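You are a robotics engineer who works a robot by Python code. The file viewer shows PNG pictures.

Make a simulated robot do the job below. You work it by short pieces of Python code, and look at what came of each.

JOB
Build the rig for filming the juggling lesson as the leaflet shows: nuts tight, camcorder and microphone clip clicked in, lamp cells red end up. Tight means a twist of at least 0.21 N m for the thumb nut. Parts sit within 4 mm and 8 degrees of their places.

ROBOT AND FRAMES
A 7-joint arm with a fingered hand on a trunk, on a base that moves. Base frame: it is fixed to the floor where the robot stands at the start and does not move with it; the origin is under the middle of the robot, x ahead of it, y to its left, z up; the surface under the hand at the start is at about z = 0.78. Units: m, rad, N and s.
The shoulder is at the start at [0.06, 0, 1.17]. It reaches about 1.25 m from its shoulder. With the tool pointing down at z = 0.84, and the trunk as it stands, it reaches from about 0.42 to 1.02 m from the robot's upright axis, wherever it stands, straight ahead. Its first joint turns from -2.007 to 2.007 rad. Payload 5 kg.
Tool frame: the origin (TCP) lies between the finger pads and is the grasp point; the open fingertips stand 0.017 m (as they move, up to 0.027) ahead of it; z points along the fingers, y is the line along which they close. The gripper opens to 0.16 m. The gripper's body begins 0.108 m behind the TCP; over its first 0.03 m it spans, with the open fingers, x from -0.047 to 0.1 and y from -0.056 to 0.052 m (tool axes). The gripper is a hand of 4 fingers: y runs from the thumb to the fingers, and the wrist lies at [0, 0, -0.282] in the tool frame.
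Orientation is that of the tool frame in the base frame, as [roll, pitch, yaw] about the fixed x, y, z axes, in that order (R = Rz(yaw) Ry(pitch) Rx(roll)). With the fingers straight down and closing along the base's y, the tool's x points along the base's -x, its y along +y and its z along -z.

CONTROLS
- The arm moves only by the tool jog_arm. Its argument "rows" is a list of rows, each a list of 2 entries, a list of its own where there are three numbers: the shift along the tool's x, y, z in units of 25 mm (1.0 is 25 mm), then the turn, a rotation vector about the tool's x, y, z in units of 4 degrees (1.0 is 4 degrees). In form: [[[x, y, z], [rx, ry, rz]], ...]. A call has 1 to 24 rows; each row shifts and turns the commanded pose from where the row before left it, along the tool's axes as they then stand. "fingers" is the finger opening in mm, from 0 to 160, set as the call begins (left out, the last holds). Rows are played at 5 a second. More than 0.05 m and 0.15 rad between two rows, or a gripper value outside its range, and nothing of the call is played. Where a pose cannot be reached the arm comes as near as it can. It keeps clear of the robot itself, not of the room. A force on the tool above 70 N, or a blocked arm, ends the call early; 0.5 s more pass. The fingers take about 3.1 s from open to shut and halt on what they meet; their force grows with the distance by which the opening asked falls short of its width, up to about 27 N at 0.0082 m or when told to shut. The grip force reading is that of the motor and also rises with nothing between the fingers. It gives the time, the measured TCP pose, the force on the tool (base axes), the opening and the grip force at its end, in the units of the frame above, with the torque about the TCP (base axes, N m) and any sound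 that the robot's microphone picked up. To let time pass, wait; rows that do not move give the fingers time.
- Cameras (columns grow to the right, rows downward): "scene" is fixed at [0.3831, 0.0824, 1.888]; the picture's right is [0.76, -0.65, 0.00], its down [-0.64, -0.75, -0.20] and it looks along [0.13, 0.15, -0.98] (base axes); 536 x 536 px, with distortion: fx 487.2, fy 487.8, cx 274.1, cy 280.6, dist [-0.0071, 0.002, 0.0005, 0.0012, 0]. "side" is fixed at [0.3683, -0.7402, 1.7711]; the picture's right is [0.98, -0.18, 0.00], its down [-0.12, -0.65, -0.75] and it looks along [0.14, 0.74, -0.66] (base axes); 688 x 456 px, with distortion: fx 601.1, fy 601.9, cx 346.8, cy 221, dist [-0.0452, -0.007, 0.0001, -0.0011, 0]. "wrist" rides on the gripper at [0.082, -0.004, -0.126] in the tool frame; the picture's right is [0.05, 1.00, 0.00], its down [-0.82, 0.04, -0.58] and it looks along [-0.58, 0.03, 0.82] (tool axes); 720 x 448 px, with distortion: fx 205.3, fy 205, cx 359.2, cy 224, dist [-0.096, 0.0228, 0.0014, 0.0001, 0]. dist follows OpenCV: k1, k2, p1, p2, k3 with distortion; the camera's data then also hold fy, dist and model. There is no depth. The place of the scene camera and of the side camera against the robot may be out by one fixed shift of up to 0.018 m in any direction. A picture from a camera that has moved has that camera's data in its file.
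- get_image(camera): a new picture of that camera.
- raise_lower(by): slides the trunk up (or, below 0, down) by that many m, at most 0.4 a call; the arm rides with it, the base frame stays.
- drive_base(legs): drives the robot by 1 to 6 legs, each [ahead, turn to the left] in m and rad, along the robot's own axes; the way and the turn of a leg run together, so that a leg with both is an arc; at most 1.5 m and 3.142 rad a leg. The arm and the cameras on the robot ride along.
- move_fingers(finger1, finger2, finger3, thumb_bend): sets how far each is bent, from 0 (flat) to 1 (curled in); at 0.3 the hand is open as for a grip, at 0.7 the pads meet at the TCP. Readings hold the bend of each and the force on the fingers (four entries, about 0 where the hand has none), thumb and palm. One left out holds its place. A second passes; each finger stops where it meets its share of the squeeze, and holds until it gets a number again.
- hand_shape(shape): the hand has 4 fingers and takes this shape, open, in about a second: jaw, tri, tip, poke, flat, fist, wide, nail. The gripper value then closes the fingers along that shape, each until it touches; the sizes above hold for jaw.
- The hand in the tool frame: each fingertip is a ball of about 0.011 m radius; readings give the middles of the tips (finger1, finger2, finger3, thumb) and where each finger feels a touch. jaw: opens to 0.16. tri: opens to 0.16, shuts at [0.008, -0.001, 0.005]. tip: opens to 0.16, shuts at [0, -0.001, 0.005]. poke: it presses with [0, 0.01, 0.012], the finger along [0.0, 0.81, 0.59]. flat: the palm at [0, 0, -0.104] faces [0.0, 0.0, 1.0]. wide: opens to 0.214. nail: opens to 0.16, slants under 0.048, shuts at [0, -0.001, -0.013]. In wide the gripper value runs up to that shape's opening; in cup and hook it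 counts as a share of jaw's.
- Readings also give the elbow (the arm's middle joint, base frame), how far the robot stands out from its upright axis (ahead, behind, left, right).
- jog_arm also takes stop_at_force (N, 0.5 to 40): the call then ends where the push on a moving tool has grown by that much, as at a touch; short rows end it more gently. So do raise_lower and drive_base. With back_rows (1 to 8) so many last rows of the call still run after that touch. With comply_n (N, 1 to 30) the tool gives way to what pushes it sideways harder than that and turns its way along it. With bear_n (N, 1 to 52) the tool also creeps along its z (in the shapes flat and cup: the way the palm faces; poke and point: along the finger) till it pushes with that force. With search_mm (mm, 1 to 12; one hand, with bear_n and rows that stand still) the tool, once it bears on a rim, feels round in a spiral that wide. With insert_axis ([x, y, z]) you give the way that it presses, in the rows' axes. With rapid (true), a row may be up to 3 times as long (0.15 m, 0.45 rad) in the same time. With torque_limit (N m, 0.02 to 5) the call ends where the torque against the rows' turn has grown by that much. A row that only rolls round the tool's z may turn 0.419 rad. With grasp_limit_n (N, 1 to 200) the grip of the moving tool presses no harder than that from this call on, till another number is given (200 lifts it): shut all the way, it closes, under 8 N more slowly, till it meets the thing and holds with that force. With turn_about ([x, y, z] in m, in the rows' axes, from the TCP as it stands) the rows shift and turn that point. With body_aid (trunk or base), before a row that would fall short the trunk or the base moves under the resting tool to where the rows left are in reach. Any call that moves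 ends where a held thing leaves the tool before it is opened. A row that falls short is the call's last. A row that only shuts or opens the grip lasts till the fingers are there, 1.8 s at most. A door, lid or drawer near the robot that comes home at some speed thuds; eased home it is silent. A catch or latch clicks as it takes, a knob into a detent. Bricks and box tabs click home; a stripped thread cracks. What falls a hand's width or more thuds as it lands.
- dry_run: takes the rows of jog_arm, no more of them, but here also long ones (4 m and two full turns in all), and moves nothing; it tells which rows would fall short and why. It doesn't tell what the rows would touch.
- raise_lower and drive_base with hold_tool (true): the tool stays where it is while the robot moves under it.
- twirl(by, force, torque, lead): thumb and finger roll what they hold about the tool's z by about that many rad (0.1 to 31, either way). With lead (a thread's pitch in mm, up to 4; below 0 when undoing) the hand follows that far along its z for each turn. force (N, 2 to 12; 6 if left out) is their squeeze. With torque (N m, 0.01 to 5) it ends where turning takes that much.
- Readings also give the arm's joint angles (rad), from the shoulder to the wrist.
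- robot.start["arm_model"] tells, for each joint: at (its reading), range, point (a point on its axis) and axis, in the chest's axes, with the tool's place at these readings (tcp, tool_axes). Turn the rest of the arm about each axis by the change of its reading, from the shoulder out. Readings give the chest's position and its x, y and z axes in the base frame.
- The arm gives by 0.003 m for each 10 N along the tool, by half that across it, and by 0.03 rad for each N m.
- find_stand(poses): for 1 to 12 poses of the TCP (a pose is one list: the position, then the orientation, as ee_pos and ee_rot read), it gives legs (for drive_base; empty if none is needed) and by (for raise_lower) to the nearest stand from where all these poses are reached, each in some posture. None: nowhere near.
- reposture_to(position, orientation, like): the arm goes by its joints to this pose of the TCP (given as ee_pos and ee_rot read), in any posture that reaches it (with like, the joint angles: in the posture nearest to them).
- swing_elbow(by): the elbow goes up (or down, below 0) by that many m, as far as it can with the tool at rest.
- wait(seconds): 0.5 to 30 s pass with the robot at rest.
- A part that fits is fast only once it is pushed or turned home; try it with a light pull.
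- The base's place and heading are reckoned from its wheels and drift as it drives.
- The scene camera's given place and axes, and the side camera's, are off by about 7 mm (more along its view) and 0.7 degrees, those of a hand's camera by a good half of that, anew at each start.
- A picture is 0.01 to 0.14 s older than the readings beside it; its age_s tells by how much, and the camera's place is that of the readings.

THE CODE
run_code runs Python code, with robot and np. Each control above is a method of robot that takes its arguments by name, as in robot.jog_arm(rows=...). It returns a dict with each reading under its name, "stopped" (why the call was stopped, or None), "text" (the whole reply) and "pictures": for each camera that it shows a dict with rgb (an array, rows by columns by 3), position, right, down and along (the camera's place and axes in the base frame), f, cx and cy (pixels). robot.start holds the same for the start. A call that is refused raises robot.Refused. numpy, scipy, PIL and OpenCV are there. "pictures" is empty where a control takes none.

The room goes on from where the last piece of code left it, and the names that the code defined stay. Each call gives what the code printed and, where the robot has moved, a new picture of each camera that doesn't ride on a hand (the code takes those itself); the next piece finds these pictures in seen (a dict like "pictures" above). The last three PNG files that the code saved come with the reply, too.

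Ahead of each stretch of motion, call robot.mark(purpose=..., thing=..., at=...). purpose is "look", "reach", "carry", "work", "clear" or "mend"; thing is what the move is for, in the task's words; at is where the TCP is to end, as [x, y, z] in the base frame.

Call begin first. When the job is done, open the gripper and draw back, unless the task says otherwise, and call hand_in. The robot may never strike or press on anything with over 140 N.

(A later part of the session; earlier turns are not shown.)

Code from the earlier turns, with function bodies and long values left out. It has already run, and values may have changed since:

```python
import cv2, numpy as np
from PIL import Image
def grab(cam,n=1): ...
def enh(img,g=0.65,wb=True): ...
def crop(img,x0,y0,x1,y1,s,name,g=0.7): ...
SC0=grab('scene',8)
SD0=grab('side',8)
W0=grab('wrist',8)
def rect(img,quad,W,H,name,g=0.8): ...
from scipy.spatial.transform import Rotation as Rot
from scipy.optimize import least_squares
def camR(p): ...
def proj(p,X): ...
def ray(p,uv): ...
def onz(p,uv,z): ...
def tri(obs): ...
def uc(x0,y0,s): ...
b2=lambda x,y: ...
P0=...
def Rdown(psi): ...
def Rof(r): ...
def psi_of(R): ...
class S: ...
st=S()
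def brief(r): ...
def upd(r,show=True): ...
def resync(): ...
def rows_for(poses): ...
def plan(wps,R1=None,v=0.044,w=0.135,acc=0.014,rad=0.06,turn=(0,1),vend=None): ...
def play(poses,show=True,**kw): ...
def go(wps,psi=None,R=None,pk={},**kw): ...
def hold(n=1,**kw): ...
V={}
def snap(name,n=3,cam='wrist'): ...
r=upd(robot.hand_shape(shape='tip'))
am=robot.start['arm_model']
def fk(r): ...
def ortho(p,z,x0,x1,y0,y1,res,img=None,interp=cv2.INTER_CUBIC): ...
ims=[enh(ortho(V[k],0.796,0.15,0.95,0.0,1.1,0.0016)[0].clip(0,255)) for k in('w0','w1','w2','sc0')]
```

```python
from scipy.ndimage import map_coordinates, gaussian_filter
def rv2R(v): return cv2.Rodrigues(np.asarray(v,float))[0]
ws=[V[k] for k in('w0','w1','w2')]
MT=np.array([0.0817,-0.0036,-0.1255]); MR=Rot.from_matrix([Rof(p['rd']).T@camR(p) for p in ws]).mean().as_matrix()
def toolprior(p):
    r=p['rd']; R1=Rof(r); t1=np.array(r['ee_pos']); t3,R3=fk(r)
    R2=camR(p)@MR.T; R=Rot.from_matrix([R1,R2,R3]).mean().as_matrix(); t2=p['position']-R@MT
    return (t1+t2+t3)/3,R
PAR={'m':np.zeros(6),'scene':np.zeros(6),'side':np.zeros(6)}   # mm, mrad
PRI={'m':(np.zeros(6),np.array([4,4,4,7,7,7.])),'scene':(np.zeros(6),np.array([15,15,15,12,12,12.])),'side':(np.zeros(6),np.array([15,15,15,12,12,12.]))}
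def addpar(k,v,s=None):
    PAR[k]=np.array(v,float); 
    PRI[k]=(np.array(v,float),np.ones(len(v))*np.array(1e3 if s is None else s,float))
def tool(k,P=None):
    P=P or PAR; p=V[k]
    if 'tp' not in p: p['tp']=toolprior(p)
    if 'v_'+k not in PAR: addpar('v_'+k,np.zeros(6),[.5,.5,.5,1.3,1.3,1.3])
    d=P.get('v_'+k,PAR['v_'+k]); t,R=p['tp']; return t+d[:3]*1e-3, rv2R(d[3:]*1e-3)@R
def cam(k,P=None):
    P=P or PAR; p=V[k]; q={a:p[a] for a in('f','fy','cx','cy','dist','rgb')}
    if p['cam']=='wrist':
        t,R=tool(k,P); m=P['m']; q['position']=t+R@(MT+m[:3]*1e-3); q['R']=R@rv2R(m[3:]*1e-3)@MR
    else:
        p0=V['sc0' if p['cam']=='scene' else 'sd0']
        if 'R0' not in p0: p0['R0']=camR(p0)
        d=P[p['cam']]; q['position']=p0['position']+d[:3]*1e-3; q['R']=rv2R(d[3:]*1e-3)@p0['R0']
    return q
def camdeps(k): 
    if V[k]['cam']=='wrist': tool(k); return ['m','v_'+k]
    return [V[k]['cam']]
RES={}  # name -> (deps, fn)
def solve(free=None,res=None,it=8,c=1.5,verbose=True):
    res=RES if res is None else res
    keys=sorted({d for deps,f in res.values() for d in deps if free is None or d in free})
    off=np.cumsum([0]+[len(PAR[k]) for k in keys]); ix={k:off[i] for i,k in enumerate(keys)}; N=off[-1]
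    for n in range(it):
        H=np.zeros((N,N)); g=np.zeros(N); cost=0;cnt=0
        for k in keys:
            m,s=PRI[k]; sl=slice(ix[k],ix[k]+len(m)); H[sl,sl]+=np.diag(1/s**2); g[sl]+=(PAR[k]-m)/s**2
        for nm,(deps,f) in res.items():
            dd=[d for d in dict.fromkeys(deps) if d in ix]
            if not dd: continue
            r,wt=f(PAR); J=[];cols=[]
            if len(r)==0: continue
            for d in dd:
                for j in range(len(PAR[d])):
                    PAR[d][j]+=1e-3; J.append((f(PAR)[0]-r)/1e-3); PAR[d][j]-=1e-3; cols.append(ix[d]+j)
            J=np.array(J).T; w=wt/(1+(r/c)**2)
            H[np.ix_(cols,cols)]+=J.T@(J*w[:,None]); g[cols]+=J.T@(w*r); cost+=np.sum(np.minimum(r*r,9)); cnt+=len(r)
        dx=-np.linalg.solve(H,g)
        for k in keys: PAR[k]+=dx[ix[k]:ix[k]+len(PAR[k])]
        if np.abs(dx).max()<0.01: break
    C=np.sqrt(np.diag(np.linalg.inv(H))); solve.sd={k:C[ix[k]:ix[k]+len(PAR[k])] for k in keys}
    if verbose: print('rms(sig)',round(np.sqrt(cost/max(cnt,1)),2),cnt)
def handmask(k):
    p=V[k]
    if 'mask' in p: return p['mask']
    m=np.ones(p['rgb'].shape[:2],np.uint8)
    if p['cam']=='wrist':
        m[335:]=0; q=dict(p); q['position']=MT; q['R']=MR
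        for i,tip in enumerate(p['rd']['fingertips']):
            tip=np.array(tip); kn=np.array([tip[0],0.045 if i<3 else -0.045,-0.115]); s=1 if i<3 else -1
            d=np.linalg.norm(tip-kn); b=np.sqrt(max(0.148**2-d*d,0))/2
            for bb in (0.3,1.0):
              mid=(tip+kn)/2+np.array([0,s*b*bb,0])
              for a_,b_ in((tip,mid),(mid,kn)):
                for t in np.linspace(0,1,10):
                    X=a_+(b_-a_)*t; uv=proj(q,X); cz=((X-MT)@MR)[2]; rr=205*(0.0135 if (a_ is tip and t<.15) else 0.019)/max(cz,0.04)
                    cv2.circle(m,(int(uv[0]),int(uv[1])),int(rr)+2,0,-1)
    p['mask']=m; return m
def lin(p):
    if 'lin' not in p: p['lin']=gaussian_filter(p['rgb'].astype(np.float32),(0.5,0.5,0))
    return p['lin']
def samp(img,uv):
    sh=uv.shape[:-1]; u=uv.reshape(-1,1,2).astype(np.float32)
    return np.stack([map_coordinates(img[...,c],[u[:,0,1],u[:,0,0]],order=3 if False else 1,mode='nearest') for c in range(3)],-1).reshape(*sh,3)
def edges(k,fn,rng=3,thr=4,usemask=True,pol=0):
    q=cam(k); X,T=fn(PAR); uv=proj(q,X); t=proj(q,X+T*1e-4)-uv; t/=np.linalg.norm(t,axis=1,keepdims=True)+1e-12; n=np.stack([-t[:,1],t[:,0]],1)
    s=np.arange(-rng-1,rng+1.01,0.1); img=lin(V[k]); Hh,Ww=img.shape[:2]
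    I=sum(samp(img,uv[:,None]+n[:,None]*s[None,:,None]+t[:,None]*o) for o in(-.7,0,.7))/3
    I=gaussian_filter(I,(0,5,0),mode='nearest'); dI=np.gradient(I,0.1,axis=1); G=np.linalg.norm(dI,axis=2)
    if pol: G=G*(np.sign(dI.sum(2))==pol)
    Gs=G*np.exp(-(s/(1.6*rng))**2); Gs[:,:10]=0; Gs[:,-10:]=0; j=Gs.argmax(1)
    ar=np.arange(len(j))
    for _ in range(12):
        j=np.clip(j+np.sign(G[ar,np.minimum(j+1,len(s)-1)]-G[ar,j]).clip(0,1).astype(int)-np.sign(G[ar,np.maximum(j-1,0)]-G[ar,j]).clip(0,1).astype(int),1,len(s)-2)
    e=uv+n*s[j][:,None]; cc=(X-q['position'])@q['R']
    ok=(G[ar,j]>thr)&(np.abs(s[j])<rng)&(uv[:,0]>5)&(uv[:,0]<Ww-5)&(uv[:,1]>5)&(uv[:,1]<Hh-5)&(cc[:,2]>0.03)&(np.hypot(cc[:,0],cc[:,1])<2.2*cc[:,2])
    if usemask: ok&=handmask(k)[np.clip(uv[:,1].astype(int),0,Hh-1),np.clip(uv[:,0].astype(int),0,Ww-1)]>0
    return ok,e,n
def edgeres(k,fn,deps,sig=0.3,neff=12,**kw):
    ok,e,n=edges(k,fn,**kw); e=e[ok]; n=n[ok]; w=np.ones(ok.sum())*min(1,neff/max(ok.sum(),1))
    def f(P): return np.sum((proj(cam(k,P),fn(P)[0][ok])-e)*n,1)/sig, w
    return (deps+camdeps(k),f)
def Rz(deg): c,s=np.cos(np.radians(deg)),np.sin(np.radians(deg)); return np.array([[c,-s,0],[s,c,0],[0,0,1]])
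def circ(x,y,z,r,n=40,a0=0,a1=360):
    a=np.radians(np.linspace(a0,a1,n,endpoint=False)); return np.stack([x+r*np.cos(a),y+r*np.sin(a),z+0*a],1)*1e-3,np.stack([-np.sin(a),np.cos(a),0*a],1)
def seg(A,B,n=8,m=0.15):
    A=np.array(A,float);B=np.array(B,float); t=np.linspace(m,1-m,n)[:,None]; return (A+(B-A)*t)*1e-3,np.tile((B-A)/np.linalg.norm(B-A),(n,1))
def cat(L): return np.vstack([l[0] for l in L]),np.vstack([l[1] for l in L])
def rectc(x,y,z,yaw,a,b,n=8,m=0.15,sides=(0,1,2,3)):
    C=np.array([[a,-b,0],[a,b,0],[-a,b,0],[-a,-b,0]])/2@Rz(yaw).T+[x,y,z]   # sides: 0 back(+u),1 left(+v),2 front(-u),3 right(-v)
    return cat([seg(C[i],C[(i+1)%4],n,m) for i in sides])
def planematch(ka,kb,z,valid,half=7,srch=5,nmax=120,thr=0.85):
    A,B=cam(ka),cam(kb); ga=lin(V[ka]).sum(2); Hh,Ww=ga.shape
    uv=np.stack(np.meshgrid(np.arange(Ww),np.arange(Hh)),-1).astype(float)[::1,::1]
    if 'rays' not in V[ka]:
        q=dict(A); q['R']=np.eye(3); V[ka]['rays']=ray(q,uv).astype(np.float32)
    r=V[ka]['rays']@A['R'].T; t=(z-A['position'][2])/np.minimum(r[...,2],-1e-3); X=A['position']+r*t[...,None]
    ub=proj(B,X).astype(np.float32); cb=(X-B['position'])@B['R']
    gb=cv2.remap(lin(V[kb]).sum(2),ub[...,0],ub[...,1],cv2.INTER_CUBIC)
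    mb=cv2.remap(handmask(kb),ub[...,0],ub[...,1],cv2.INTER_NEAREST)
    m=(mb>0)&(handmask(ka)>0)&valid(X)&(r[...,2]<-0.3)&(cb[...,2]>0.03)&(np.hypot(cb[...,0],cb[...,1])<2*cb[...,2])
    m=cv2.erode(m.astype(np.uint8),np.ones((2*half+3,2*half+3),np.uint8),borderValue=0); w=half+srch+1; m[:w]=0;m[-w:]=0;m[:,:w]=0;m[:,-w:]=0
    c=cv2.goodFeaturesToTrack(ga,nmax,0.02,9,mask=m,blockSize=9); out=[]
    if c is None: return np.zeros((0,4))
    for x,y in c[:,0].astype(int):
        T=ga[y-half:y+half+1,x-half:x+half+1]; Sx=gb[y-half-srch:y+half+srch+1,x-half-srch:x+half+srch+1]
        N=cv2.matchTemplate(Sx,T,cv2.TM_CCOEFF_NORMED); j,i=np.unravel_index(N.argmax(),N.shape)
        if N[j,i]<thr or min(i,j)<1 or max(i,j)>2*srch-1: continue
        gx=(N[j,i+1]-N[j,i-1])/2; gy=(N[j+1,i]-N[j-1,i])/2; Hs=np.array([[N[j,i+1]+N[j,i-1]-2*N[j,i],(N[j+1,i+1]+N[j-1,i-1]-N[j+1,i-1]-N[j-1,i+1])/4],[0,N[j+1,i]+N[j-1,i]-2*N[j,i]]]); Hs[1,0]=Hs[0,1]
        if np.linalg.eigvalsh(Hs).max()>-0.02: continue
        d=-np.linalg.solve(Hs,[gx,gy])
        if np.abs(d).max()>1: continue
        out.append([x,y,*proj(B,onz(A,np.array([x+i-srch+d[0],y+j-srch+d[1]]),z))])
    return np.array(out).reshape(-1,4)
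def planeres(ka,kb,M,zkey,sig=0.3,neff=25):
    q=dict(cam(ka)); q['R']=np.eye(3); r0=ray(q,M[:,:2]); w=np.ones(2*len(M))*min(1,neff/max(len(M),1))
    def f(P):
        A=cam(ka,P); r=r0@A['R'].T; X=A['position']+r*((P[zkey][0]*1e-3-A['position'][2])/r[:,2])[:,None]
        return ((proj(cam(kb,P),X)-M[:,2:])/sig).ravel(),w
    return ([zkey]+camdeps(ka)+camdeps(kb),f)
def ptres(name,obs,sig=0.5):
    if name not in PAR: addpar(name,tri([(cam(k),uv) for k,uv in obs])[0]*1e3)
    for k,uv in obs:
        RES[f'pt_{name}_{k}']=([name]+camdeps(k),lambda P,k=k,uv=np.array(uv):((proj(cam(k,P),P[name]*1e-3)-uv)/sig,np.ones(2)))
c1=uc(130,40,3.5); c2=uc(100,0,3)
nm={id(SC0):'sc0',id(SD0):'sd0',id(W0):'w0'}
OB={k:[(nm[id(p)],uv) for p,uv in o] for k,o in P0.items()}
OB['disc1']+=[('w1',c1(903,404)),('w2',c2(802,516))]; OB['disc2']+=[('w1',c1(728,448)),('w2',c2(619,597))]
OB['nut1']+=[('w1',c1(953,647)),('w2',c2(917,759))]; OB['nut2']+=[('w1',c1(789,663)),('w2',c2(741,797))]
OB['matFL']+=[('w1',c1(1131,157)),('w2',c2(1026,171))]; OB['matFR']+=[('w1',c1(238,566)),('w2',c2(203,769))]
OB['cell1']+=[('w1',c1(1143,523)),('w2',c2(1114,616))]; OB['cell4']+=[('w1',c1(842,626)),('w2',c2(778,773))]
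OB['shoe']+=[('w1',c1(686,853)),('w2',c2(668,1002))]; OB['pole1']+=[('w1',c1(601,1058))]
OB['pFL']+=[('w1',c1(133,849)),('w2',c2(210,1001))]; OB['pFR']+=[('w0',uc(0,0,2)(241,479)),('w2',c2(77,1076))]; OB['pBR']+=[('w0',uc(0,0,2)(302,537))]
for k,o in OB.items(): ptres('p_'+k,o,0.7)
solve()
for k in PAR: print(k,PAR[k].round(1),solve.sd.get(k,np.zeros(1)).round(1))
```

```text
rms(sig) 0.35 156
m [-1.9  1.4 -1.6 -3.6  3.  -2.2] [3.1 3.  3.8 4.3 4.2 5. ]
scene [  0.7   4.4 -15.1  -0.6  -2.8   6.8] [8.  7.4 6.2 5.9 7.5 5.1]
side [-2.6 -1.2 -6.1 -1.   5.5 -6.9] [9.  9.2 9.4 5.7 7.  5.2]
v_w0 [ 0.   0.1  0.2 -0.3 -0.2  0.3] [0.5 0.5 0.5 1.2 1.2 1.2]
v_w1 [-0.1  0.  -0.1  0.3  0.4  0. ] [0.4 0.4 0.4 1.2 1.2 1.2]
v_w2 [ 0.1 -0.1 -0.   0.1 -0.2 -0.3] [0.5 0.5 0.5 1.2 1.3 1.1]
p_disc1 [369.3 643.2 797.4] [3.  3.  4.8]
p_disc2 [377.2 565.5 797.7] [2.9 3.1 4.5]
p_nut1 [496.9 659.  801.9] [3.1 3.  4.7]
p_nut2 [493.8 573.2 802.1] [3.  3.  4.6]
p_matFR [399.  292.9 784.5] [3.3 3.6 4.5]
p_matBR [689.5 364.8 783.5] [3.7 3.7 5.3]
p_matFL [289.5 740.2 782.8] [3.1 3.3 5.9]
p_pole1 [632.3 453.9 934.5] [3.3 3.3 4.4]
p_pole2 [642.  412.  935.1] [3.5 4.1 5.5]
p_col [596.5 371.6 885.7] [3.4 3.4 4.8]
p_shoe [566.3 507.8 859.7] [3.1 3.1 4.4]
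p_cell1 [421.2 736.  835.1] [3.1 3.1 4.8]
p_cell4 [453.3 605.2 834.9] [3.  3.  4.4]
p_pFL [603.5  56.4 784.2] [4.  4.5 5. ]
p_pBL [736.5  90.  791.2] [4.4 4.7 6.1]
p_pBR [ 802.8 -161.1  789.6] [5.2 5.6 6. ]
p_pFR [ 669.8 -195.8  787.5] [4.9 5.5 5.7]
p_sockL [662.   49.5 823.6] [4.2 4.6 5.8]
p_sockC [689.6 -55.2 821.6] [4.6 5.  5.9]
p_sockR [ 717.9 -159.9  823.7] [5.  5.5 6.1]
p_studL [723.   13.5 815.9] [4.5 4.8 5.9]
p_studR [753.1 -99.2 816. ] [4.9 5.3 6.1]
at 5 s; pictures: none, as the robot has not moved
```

```python
addpar('mat',[489.5,552.5,783.5,13.8,299,460]); addpar('plate',[703,-52.5,788,14.5,137,260]); addpar('zf',[0],[1.0]); addpar('zt',[781],[5])
addpar('disc1',[369.3,643.2]); addpar('disc2',[377.2,565.5]); addpar('discs',[797,27])
CUR={}
CUR['mat']=(lambda P:rectc(*P['mat'],n=30,m=0.03),['mat'])
CUR['plate']=(lambda P:rectc(*P['plate'],n=20,m=0.05),['plate'])
CUR['disc1']=(lambda P:circ(*P['disc1'],*P['discs']),['disc1','discs'])
CUR['disc2']=(lambda P:circ(*P['disc2'],*P['discs']),['disc2','discs'])
def addedge(name,views,**kw):
    for k in views: RES[f'e_{name}_{k}']=edgeres(k,*CUR[name],**kw)
def show(k,box,s,fns=(),name=None,pts=(),g=0.7,ret=False,rot=False):
    x0,y0,x1,y1=[int(b) for b in box]; img=V[k]['rgb']; x0=max(x0,0);y0=max(y0,0)
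    o=enh(cv2.resize(img[y0:y1,x0:x1].astype(np.float32),None,fx=s,fy=s,interpolation=cv2.INTER_CUBIC).clip(0,255),g).copy(); q=cam(k)
    for i,f in enumerate(fns):
        X=(CUR[f][0] if isinstance(f,str) else f)(PAR)[0]
        for u in (proj(q,X)-[x0,y0]+.5)*s-.5:
            if np.abs(u).max()<1e4: cv2.circle(o,(int(round(u[0])),int(round(u[1]))),1,[(0,255,0),(0,255,255),(255,0,255),(0,80,255)][i%4],-1)
    for X in pts:
        u=(proj(q,X)-[x0,y0]+.5)*s-.5; cv2.drawMarker(o,(int(u[0]),int(u[1])),(0,255,0),cv2.MARKER_CROSS,14,1)
    if name: Image.fromarray(o).save(name)
    return o
floorok=lambda X:(X[...,0]<0.9)&(np.hypot(X[...,0],X[...,1])>0.52)&(np.abs(X[...,1])<1.5)&(X[...,0]>-0.8)
def seesfloor(k):
    def f(X):
        C=cam(k)['position']; Y=C+(X-C)*((0.78-C[2])/(0-C[2])); u=(Y[...,:2]-PAR['mat'][:2]*1e-3)@Rz(14)[:2,0]
        return floorok(X)&(u<-0.21)
    return f
def addfloor(ka,kb):
    M=planematch(ka,kb,0.0,lambda X:seesfloor(ka)(X)&seesfloor(kb)(X)); print('floor',ka,kb,len(M),end='; ')
    if len(M): RES[f'fl_{ka}_{kb}']=planeres(ka,kb,M,'zf')
for a_,b_ in(('w0','w1'),('w1','w2'),('w0','w2'),('w0','sc0'),('w1','sc0'),('w0','sd0')): addfloor(a_,b_)
for it in range(3):
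    addedge('mat',['w0','w1','w2','sc0','sd0'],neff=25,sig=0.4); addedge('plate',['sc0','sd0'],sig=0.4)
    for d in('disc1','disc2'): addedge(d,['w0','w1','w2','sc0'],rng=2,pol=0)
    solve()
for k in PAR:
    if not k.startswith('p_') or k[2:] in('disc1','studL','studR','sockC','cell1','nut1'): print(k,PAR[k].round(1),solve.sd.get(k,np.zeros(1)).round(1))
for k,(d,f) in RES.items():
    if k[:2]!='pt': r=f(PAR)[0]; print(k,len(r),np.median(np.abs(r)).round(2) if len(r) else '',end='; ')
show('w2',(250,40,520,280),4,['mat','disc1','disc2'],'a.png');
```

```text
floor w0 w1 67; floor w1 w2 55; floor w0 w2 42; floor w0 sc0 33; floor w1 sc0 17; floor w0 sd0 34; rms(sig) 1.18 1579
rms(sig) 1.19 1584
rms(sig) 1.18 1585
m [-2.8 -0.7 -1.6 -3.1  8.6  0. ] [2.1 2.3 2.8 1.5 2.1 4.7]
scene [  5.3   3.7 -19.5  -0.8   2.8   5.1] [3.2 2.4 4.5 1.3 2.1 4.7]
side [  0.6   3.9 -12.4  -0.8  10.   -8.3] [6.1 3.9 4.8 1.1 2.1 4.7]
v_w0 [ 0.3  0.2  0.4  0.5 -0.1 -0.8] [0.4 0.4 0.4 0.8 0.8 0.8]
v_w1 [-0.5 -0.1 -0.2  0.5  0.7  0.3] [0.3 0.3 0.4 0.8 0.8 0.8]
v_w2 [ 0.3 -0.1 -0.1 -0.9 -0.1  0.5] [0.4 0.4 0.4 0.8 0.8 0.8]
p_disc1 [368.6 641.  795.9] [2.2 2.3 3. ]
p_nut1 [496.4 656.5 800. ] [2.3 2.3 2.8]
p_cell1 [421.3 734.1 833.1] [2.4 2.4 3. ]
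p_sockC [686.6 -55.8 821.5] [3.6 3.1 3.7]
p_studL [719.9  12.4 815.5] [3.4 3.1 3.7]
p_studR [749.5 -99.7 815.7] [3.8 3.2 3.6]
mat [488.7 549.3 781.2  13.4 301.9 465.6] [2.  2.1 2.3 0.3 0.9 1.2]
plate [698.3 -53.  789.   14.8 141.7 259.6] [3.4 2.9 2.7 0.3 0.7 0.9]
zf [0.] [1.]
zt [781.] [0.]
disc1 [368.8 640.9] [2.  2.2]
disc2 [376.4 563.3] [1.9 2.2]
discs [796.8  25.8] [2.4 0.1]
fl_w0_w1 134 0.24; fl_w1_w2 110 0.19; fl_w0_w2 84 0.22; fl_w0_sc0 66 0.46; fl_w1_sc0 34 1.19; fl_w0_sd0 68 0.4; e_mat_w0 112 1.25; e_mat_w1 71 1.52; e_mat_w2 63 1.73; e_mat_sc0 106 1.3; e_mat_sd0 114 1.01; e_plate_sc0 80 0.27; e_plate_sd0 79 0.71; e_disc1_w0 40 0.66; e_disc1_w1 40 0.33; e_disc1_w2 40 0.35; e_disc1_sc0 40 0.39; e_disc2_w0 40 0.33; e_disc2_w1 40 0.33; e_disc2_w2 28 0.39; e_disc2_sc0 40 0.63;
at 5 s; pictures: a.png
```

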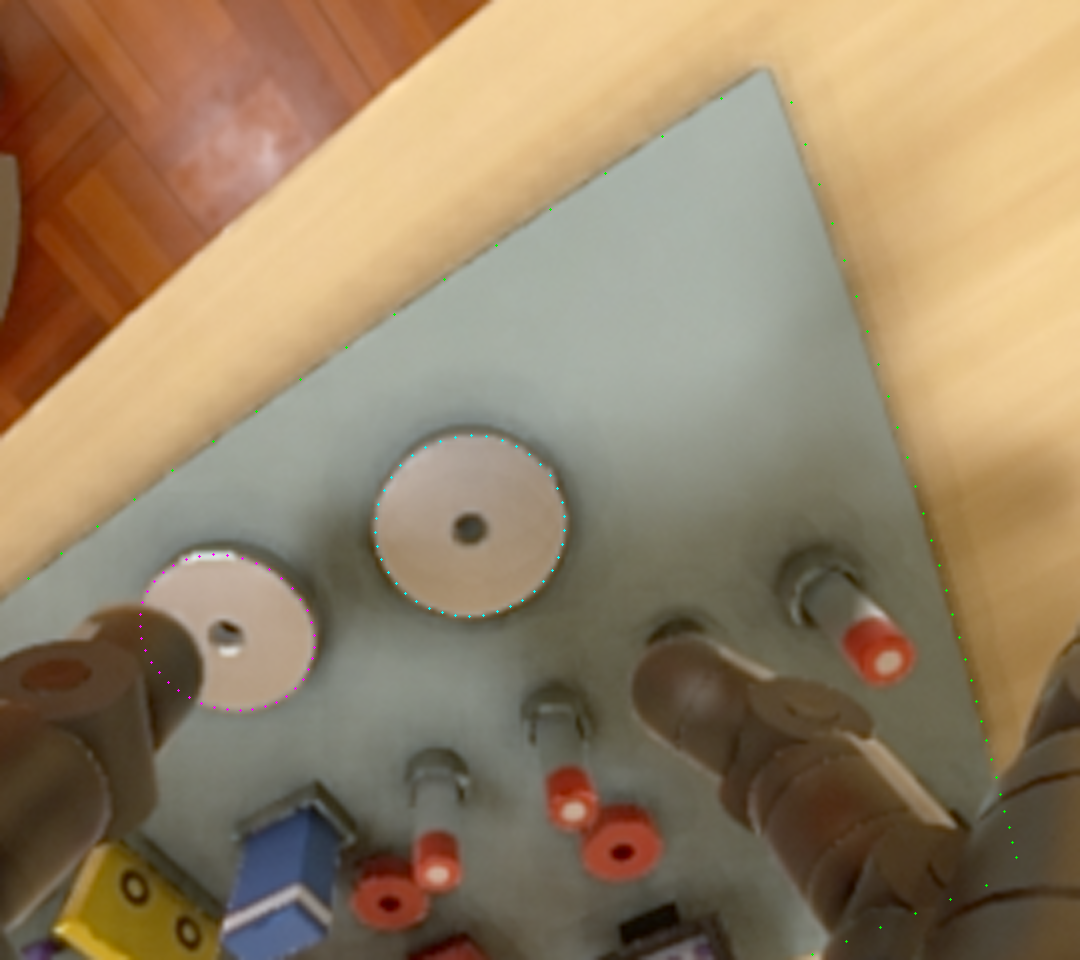

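```python
def edges(k,fn,rng=3,thr=4,usemask=True,pol=0,chan=None):
    q=cam(k); X,T=fn(PAR); uv=proj(q,X); t=proj(q,X+T*1e-4)-uv; t/=np.linalg.norm(t,axis=1,keepdims=True)+1e-12; n=np.stack([-t[:,1],t[:,0]],1)
    s=np.arange(-rng-1,rng+1.01,0.1); img=lin(V[k]); Hh,Ww=img.shape[:2]
    I=sum(samp(img,uv[:,None]+n[:,None]*s[None,:,None]+t[:,None]*o) for o in(-.7,0,.7))/3
    if chan is not None: I=(I@np.array(chan,float))[...,None]
    I=gaussian_filter(I,(0,5,0),mode='nearest'); dI=np.gradient(I,0.1,axis=1); G=np.linalg.norm(dI,axis=2)
    if pol: G=G*(np.sign(dI.sum(2))==pol)
    Gs=G*np.exp(-(s/(1.6*rng))**2); Gs[:,:10]=0; Gs[:,-10:]=0; j=Gs.argmax(1)
    ar=np.arange(len(j))
    for _ in range(12):
        j=np.clip(j+np.sign(G[ar,np.minimum(j+1,len(s)-1)]-G[ar,j]).clip(0,1).astype(int)-np.sign(G[ar,np.maximum(j-1,0)]-G[ar,j]).clip(0,1).astype(int),1,len(s)-2)
    e=uv+n*s[j][:,None]; cc=(X-q['position'])@q['R']
    ok=(G[ar,j]>thr)&(np.abs(s[j])<rng)&(uv[:,0]>5)&(uv[:,0]<Ww-5)&(uv[:,1]>5)&(uv[:,1]<Hh-5)&(cc[:,2]>0.03)&(np.hypot(cc[:,0],cc[:,1])<2.2*cc[:,2])
    if usemask: ok&=handmask(k)[np.clip(uv[:,1].astype(int),0,Hh-1),np.clip(uv[:,0].astype(int),0,Ww-1)]>0
    return ok,e,n
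# profile across the mat's left edge
q=cam('w2'); X,T=rectc(*PAR['mat'],n=30,m=0.03,sides=(1,)); uv=proj(q,X[24]); 
print(V['w2']['rgb'][int(uv[1]),int(uv[0])-7:int(uv[0])+7].round().astype(int).T, uv)
def ballsil(k,i,r=11,n=40):
    def f(P):
        t,R=tool(k,P); C=t+R@np.array(V[k]['rd']['fingertips'][i]); c=cam(k,P)['position']; d=C-c; L=np.linalg.norm(d); d/=L
        a=np.cross(d,R[:,1]); a/=np.linalg.norm(a); b=np.cross(d,a); th=np.linspace(0,2*np.pi,n,endpoint=False)[:,None]; rr=r*1e-3
        return C+(np.cos(th)*a+np.sin(th)*b)*rr*L/np.sqrt(L*L-rr*rr), -np.sin(th)*a+np.cos(th)*b
    return f
A=show('w2',(230,170,480,260),6,[ballsil('w2',1),ballsil('w2',3)])
B=show('w1b',(180,160,305,250),6,[ballsil('w1b',3)]); C=show('w1b',(430,160,555,250),6,[ballsil('w1b',1)])
Image.fromarray(np.vstack([A,np.hstack([B,C])])).save('a.png')
```

```text
[[ 92  91  90  89  89  86  85  92 101 107 114 122 126 129]
 [ 73  73  72  70  70  63  56  56  60  63  66  71  72  72]
 [ 51  50  49  48  47  39  29  26  27  27  29  32  32  31]] [463.621  113.6398]
at 5 s; pictures: a.png
```

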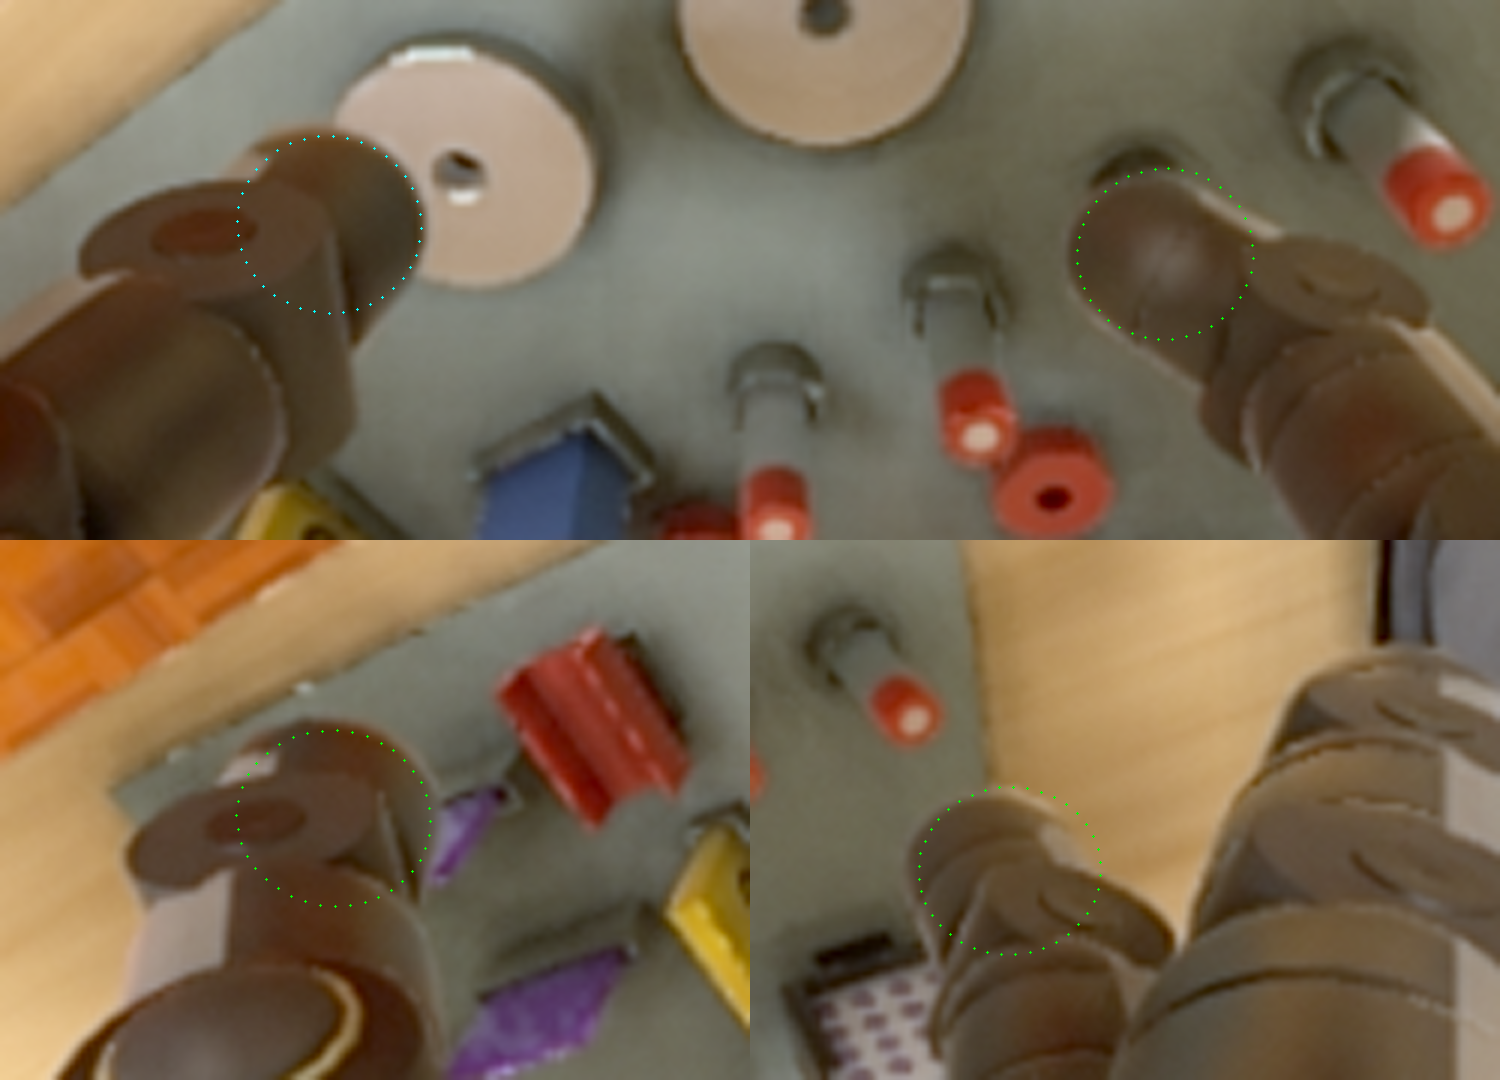

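```python
def camtool():
    q={a:V['w0'][a] for a in('f','fy','cx','cy','dist')}; m=PAR['m']; q['position']=MT+m[:3]*1e-3; q['R']=rv2R(m[3:]*1e-3)@MR; return q
def onplane(q,uv,ax,val):
    r=ray(q,uv); return q['position']+r*(val-q['position'][ax])/r[ax]
addpar('rb',[10.8,12.6],[0.5,0.5])
def addball(k,i,a0,a1,neff=3):
    key=f'tip{i}_{k}'; addpar(key,[0,0,0],[.4,.4,.4])
    def f(P):
        t,R=tool(k,P); C=t+R@(np.array(V[k]['rd']['fingertips'][i])+P[key]*1e-3); c=cam(k,P); d=C-c['position']; L=np.linalg.norm(d); d/=L
        a=c['R'][:,0]-d*(d@c['R'][:,0]); a/=np.linalg.norm(a); b=np.cross(d,a); th=np.radians(np.linspace(a0,a1,16))[:,None]; rr=P['rb'][int(i==3)]*1e-3
        return C+(np.cos(th)*a+np.sin(th)*b)*rr*L/np.sqrt(L*L-rr*rr), -np.sin(th)*a+np.cos(th)*b
    CUR[key]=(f,[key,'rb']); RES[key]=edgeres(k,f,[key,'rb'],neff=neff*2,usemask=False,thr=3)
for it in range(3):
    addedge('mat',['w0','w1','w2','sc0','sd0'],neff=25,sig=0.4,chan=[1,-1,-0.5],thr=2.5,rng=4)
    for d in('disc1','disc2'): addedge(d,['w0','w1','w2','sc0'],rng=2,pol=0)
    addball('w2',1,130,280); addball('w2',3,-90,30); addball('w1b',1,170,260); addball('w1b',3,-80,10)
    solve()
for k in ('m','scene','side','mat','plate','disc1','disc2','discs','rb'): print(k,PAR[k].round(1),solve.sd[k].round(1))
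for k,(d,f) in RES.items():
    if k[:5]=='e_mat' or k[:3]=='tip': r=f(PAR)[0]; print(k,len(r),np.median(np.abs(r)).round(2) if len(r) else '',end='; ')
print()
q=camtool()
for nm_,uv,x in(('thumb dist',c2(495,626),.014),('thumb mid',c2(322,740),.016),('f2 dist',c2(1060,652),.011),('f2 mid',c2(1160,775),.012),('f1 dist',c2(1335,563),.041),('f1 mid',c2(1345,655),.042),('thumb dist open',c1(335,592),.014),('thumb mid open',c1(303,718),.016),('f1 dist open',c1(1310,485),.041),('f1 mid open',c1(1405,605),.042)):
    print(nm_,onplane(q,uv,0,x))
for nm_,o in {'lBL':[('sc0',uc(285,15,5)(48,690)),('sd0',uc(405,75,5)(38,565))],'lBR':[('sc0',uc(285,15,5)(866,1055)),('sd0',uc(405,75,5)(640,1040))],'lTL':[('sc0',uc(285,15,5)(243,60)),('sd0',uc(405,75,5)(305,42))],'lTR':[('sc0',uc(285,15,5)(1270,490)),('sd0',uc(405,75,5)(1012,447))],'bin':[('sc0',np.array([467,465.])),('sd0',np.array([432,443.]))]}.items():
    print(nm_,tri([(cam(k),uv) for k,uv in o]))
```

```text
rms(sig) 0.99 1648
rms(sig) 1.0 1650
rms(sig) 1.0 1648
m [-1.8  0.3 -2.5 -3.9  7.7 -0.9] [0.4 0.5 0.6 1.4 1.8 3. ]
scene [  3.5   5.2 -18.7  -0.6   1.5   6.1] [2.1 1.3 1.9 1.2 1.8 3.1]
side [ -2.6   2.1 -10.6   0.1   7.   -7.2] [4.1 2.3 2.4 1.  1.8 3.1]
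mat [487.5 551.4 785.1  13.7 299.7 459.7] [0.7 0.6 0.9 0.2 0.6 0.8]
plate [698.4 -51.2 789.1  14.8 142.2 260.1] [2.2 1.6 1.6 0.3 0.6 0.8]
disc1 [368.2 642.3] [0.6 0.5]
disc2 [375.8 564.9] [0.6 0.5]
discs [798.4  25.8] [0.9 0.1]
rb [10.6 12.3] [0.2 0.3]
e_mat_w0 112 0.54; e_mat_w1 73 0.51; e_mat_w2 64 0.51; e_mat_sc0 106 0.75; e_mat_sd0 110 0.51; tip1_w2 16 0.84; tip3_w2 16 0.16; tip1_w1b 16 0.77; tip3_w1b 16 0.55; 
thumb dist [ 0.014  -0.0576 -0.0206]
thumb mid [ 0.016  -0.0703 -0.0593]
f2 dist [ 0.011   0.063  -0.0166]
f2 mid [ 0.012   0.0652 -0.0561]
f1 dist [ 0.041   0.1044 -0.0282]
f1 mid [ 0.042   0.0754 -0.0638]
thumb dist open [ 0.014  -0.0818 -0.0228]
thumb mid open [ 0.016  -0.0666 -0.058 ]
f1 dist open [ 0.041   0.0846 -0.0189]
f1 mid open [ 0.042   0.0704 -0.0601]
lBL (array([0.765 , 0.4625, 0.7821]), [array([ 0.17, -0.14]), array([-0.19,  0.06])])
lBR (array([0.9355, 0.0783, 0.7837]), [array([-0.09,  0.06]), array([ 0.1 , -0.04])])
lTL (array([0.9027, 0.5239, 1.042 ]), [array([ 0.01, -0.01]), array([-0.01,  0.01])])
lTR (array([1.0735, 0.1409, 1.0426]), [array([-0.04,  0.03]), array([ 0.04, -0.02])])
bin (array([ 0.5765, -0.2845,  0.8627]), [array([ 3.87, -2.66]), array([-5.59,  1.23])])
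at 5 s; pictures: none, as the robot has not moved
```

```python
robot.mark(purpose='reach',thing='first weight disc',at=[0.368,0.642,0.802])
go([[0.368,0.642,0.862],[0.368,0.643,0.825]],psi=35,fingers=63,pk=dict(turn=(0,0.9)))
print(st.r['fingertips'])
snap('w3',4)
for it in range(2):
    addedge('mat',['w3'],neff=25,sig=0.4,chan=[1,-1,-0.5],thr=2.5,rng=4); addedge('disc1',['w3'],rng=3,usemask=False); addedge('disc2',['w3'],rng=3)
    addball('w3',1,130,280); addball('w3',3,-90,30)
    if it==0: addfloor('w3','w2'); addfloor('w3','w1'); addfloor('w3','sc0')
    solve()
for k in ('m','mat','disc1','disc2','discs','rb'): print(k,PAR[k].round(1),solve.sd[k].round(1))
t,R=tool('w3'); print('tcp',t,'disc in tool',R.T@(np.r_[PAR['disc1'],PAR['discs'][0]]*1e-3-t))
show('w3',(170,60,560,340),3.5,['mat','disc1','disc2','tip1_w3','tip3_w3'],'a.png');
```

```text
t=7.8 pos=[0.367  0.6425 0.8249] psi=34.98 tilt=[-0.17 -0.16] F=[0.3, -0.1, 1.0] T=[0.05, 0.01, 0.03] gap=0.0633 grip=0.1 ff=[0.0, 0.1, 0.0, 0.1, 0.0, 0.1] stop=None || joints allow a turn about the tool's z of: [4.712, -2.793]
[[0.0295, 0.1238, -0.0153], [0.0009, 0.042, 0.0054], [-0.0297, 0.1244, -0.0151], [0.0004, -0.0438, 0.004]]
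floor w3 w2 1; floor w3 w1 1; floor w3 sc0 23; rms(sig) 1.02 1811
rms(sig) 1.03 1813
m [-1.4  0.6 -2.5 -5.1  5.8 -0.5] [0.3 0.4 0.5 1.  1.3 2.7]
mat [487.6 551.9 786.2  13.7 299.5 459.3] [0.5 0.5 0.7 0.2 0.6 0.7]
disc1 [368.5 642.8] [0.4 0.4]
disc2 [376.1 565.5] [0.5 0.4]
discs [799.   25.8] [0.8 0.1]
rb [10.4 12.3] [0.2 0.2]
tcp [0.3679 0.6415 0.8255] disc in tool [-0.0013  0.0007  0.0265]
at 8 s; pictures: scene, side, a.png
```

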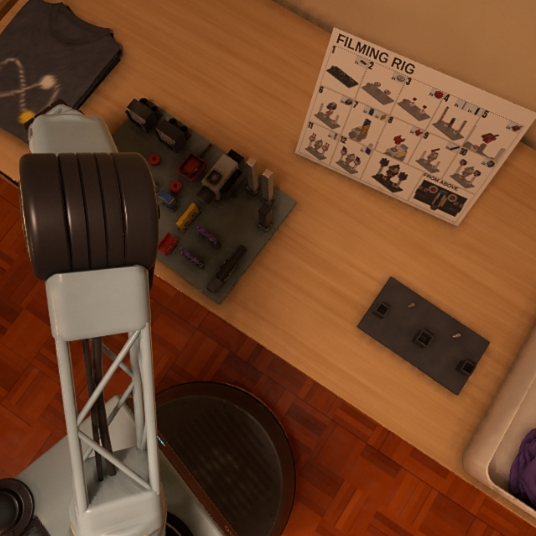

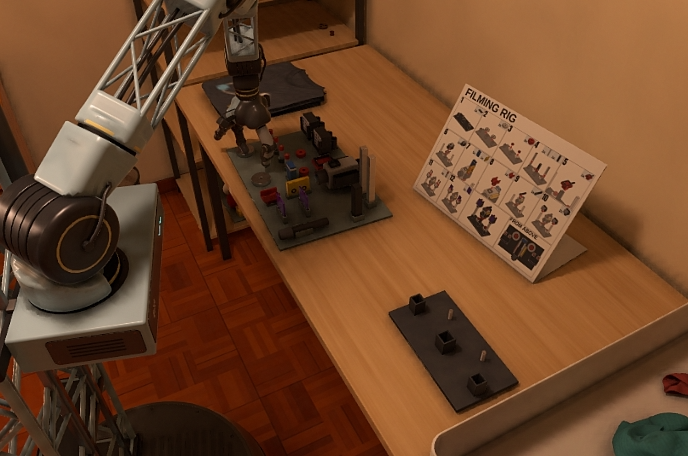

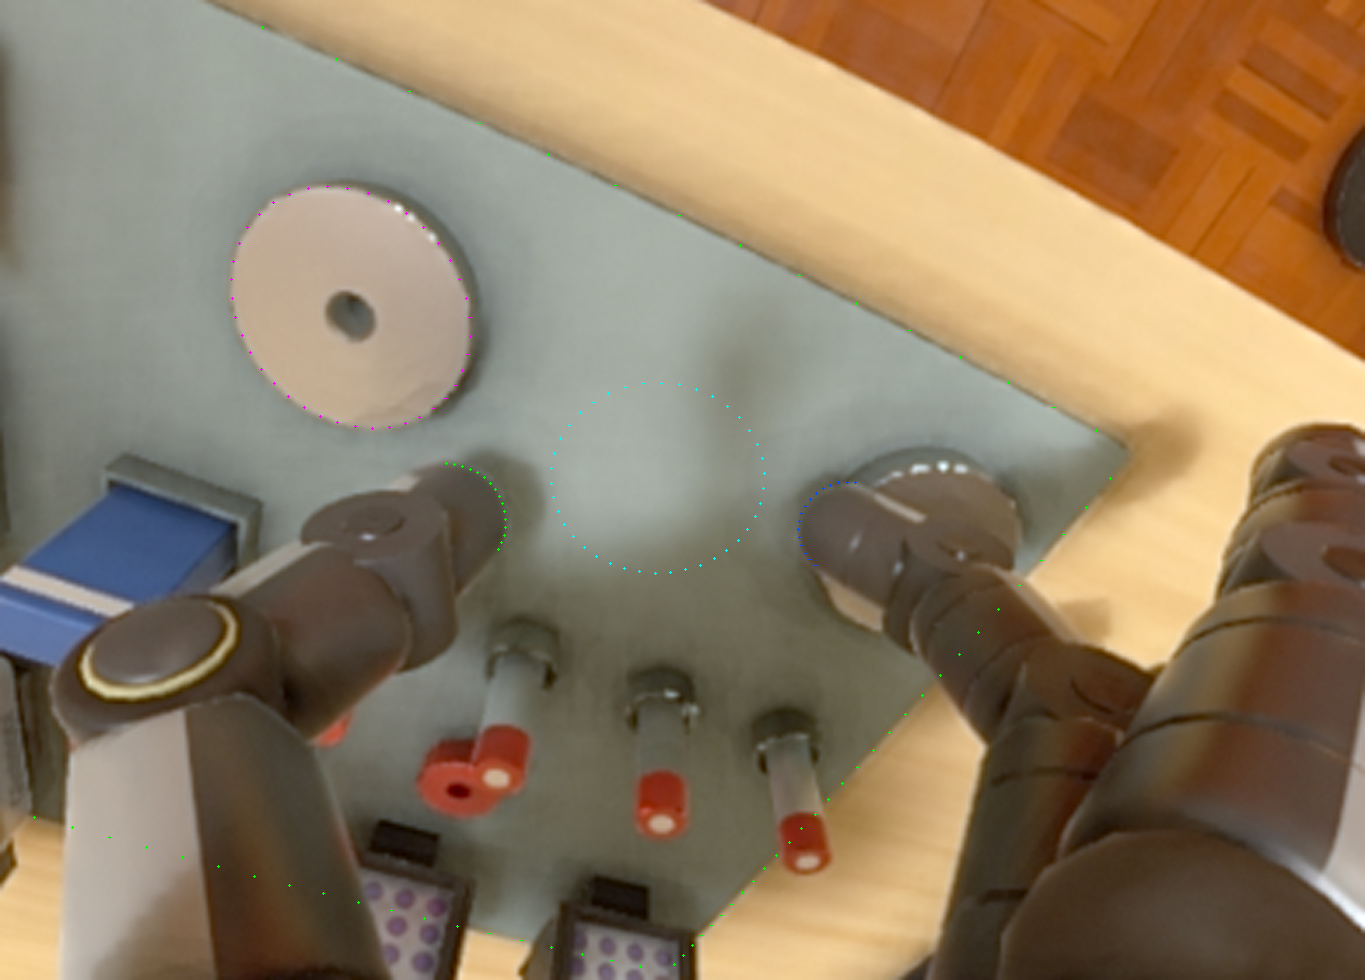

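```python
snap('sd3',5,'side'); snap('w3b',3)
A=show('sd2',(205,115,305,205),7); B=show('sd3',(205,115,305,205),7)
Image.fromarray(np.hstack([A,B])).save('a.png')
show('w3b',(340,150,520,280),7,[],'b.png')
print(np.abs(V['w3b']['rgb']-V['w3']['rgb']).max())
print(st.r['text'])
```

```text
7.4166718
time_s: 7.8
ee_pos: [0.367, 0.6425, 0.8249]
ee_rot: [-3.141, -0.004, -2.531]
contact_force: [0.3, -0.1, 1.0]
wrist_torque: [0.05, 0.01, 0.03]
finger_gap: 0.0633
grip_force: 0.1
shape: tip
bend: [0.02, 0.54, 0.02, 0.54]
finger forces: [0.0, 0.1, 0.0, 0.1, 0.0, 0.1]
fingertips: [[0.0295, 0.1238, -0.0153], [0.0009, 0.042, 0.0054], [-0.0297, 0.1244, -0.0151], [0.0004, -0.0438, 0.004]]
joint angles: [-0.78, 0.941, 0.492, 1.651, -0.621, 0.714, -0.599]
elbow: [0.3503, 0.3117, 1.432]
joints allow a turn about the tool's z of: [4.712, -2.793]
trunk travel left (down, up): [-0.525, 0.465]
robot x, y, heading: [-0.0029, 0.0, 0.002]
stands out: [0.445, 0.31, 0.78, 0.35]
chest position: [0.0003, -0.0002, 1.1702]
chest axes: [[1.0, 0.0, -0.0002], [0.0, 1.0, -0.0003], [0.0002, 0.0003, 1.0]]
at 8 s; pictures: a.png, b.png
```

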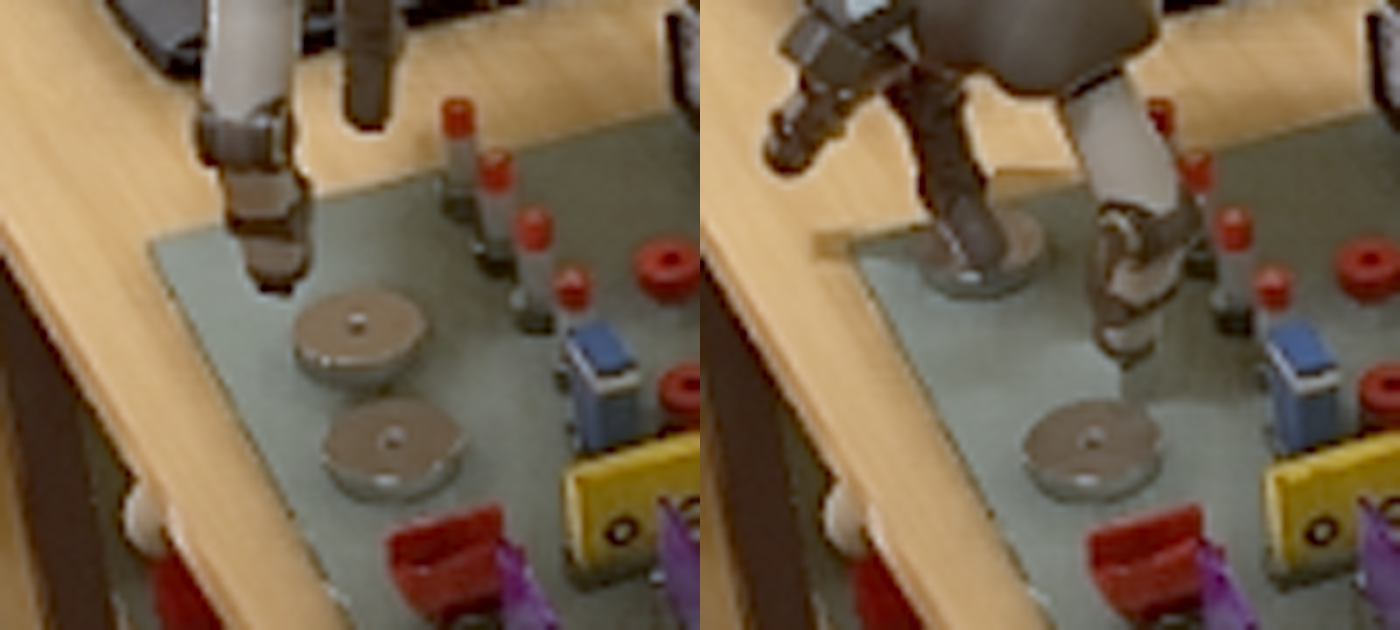

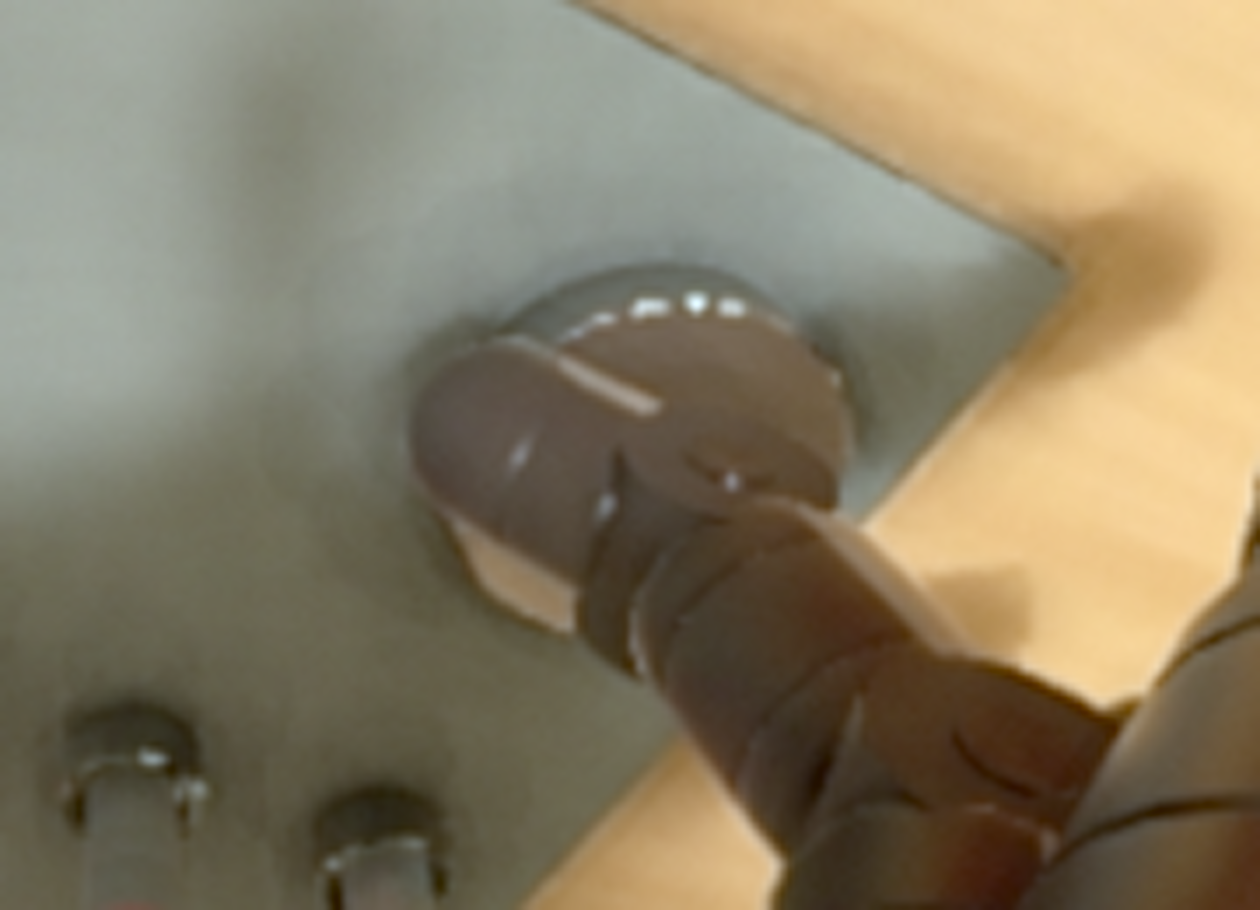

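```python
del RES['e_disc1_w3']; solve()
X=onz(cam('sd3'),uc(205,115,7)(985-700,248),0.799); print(X)
addpar('disc1b',X[:2]*1e3); CUR['disc1b']=(lambda P:circ(*P['disc1b'],*P['discs'],n=60),['disc1b','discs'])
q=cam('w3b'); u=uc(340,150,7)
pts=np.array([u(*p) for p in[(600,320),(650,307),(697,303),(735,307),(790,333),(835,378),(852,440),(470,560),(520,608),(560,626)]])
Y=onz(cam('w3'),pts,PAR['discs'][0]*1e-3)[:,:2]*1e3
s=least_squares(lambda c:np.linalg.norm(Y-c,axis=1)-25.8,PAR['disc1b']); print(s.x,s.fun.round(1)); PAR['disc1b'][:]=s.x
t,R=tool('w3'); print('disc in tool',R.T@(np.r_[PAR['disc1b'],PAR['discs'][0]]*1e-3-t))
for k in ('m','mat','disc2','discs','rb'): print(k,PAR[k].round(1),solve.sd[k].round(1))
```

```text
rms(sig) 1.02 1811
[0.3437 0.7029 0.799 ]
[342.3119 709.5905] [ 0.2 -0.  -0.  -0.  -0.5 -0.1  0.3  0.1 -0.3 -0.2]
disc in tool [-0.0181  0.0705  0.0264]
m [-1.4  0.5 -2.5 -5.1  5.8 -0.6] [0.3 0.4 0.5 1.  1.3 2.7]
mat [487.6 551.9 786.2  13.7 299.5 459.3] [0.5 0.5 0.7 0.2 0.6 0.7]
disc2 [376.  565.5] [0.5 0.4]
discs [799.   25.8] [0.8 0.1]
rb [10.4 12.3] [0.2 0.2]
at 8 s; pictures: none, as the robot has not moved
```

```python
def err():   # best estimate of true TCP minus commanded, from readings
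    t3,R3=fk(st.r); return (np.array(st.r['ee_pos'])+t3)/2-st.p
print(tool('w3')[0]-st.p, err())
robot.mark(purpose='reach',thing='first weight disc',at=[0.342,0.710,0.803])
go([[0.358,0.668,0.836],[0.3423,0.7106,0.832],[0.3423,0.7106,0.818]],psi=48,pk=dict(rad=0.012,turn=(0,0.85)))
snap('w4',3)
for it in range(2):
    addedge('mat',['w4'],neff=25,sig=0.4,chan=[1,-1,-0.5],thr=2.5,rng=4); addedge('disc1b',['w4'],rng=3,usemask=False); addedge('disc2',['w4'],rng=3)
    if it==0: addfloor('w4','w3'); addfloor('w4','sc0')
    solve()
t,R=tool('w4'); print('tcp',t,t-st.p,'disc in tool',R.T@(np.r_[PAR['disc1b'],PAR['discs'][0]]*1e-3-t),st.r['fingertips'])
show('w4',(230,120,490,280),4,['mat','disc1b','disc2'],'a.png');
```

```text
[-0.0001 -0.0015  0.0005] [-0.0002 -0.0014  0.0003]
t=9.4 pos=[0.3442 0.7098 0.8182] psi=48.11 tilt=[ 0.11 -0.02] F=[0.1, -1.1, -0.4] T=[-0.04, 0.0, 0.01] gap=0.0638 grip=0.0 ff=[0.0, 0.1, 0.1, 0.0, 0.0, 0.1] stop=None || joints allow a turn about the tool's z of: [4.887, -2.443]
floor w4 w3 42; floor w4 sc0 15; rms(sig) 1.06 2070
rms(sig) 1.06 2071
tcp [0.344  0.7095 0.8186] [ 0.0017 -0.0011  0.0006] disc in tool [0.0014 0.0014 0.0197] [[0.0295, 0.1238, -0.0153], [0.0009, 0.042, 0.0054], [-0.0297, 0.1244, -0.0151], [0.0004, -0.0438, 0.004]]
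at 9 s; pictures: scene, side, a.png
```

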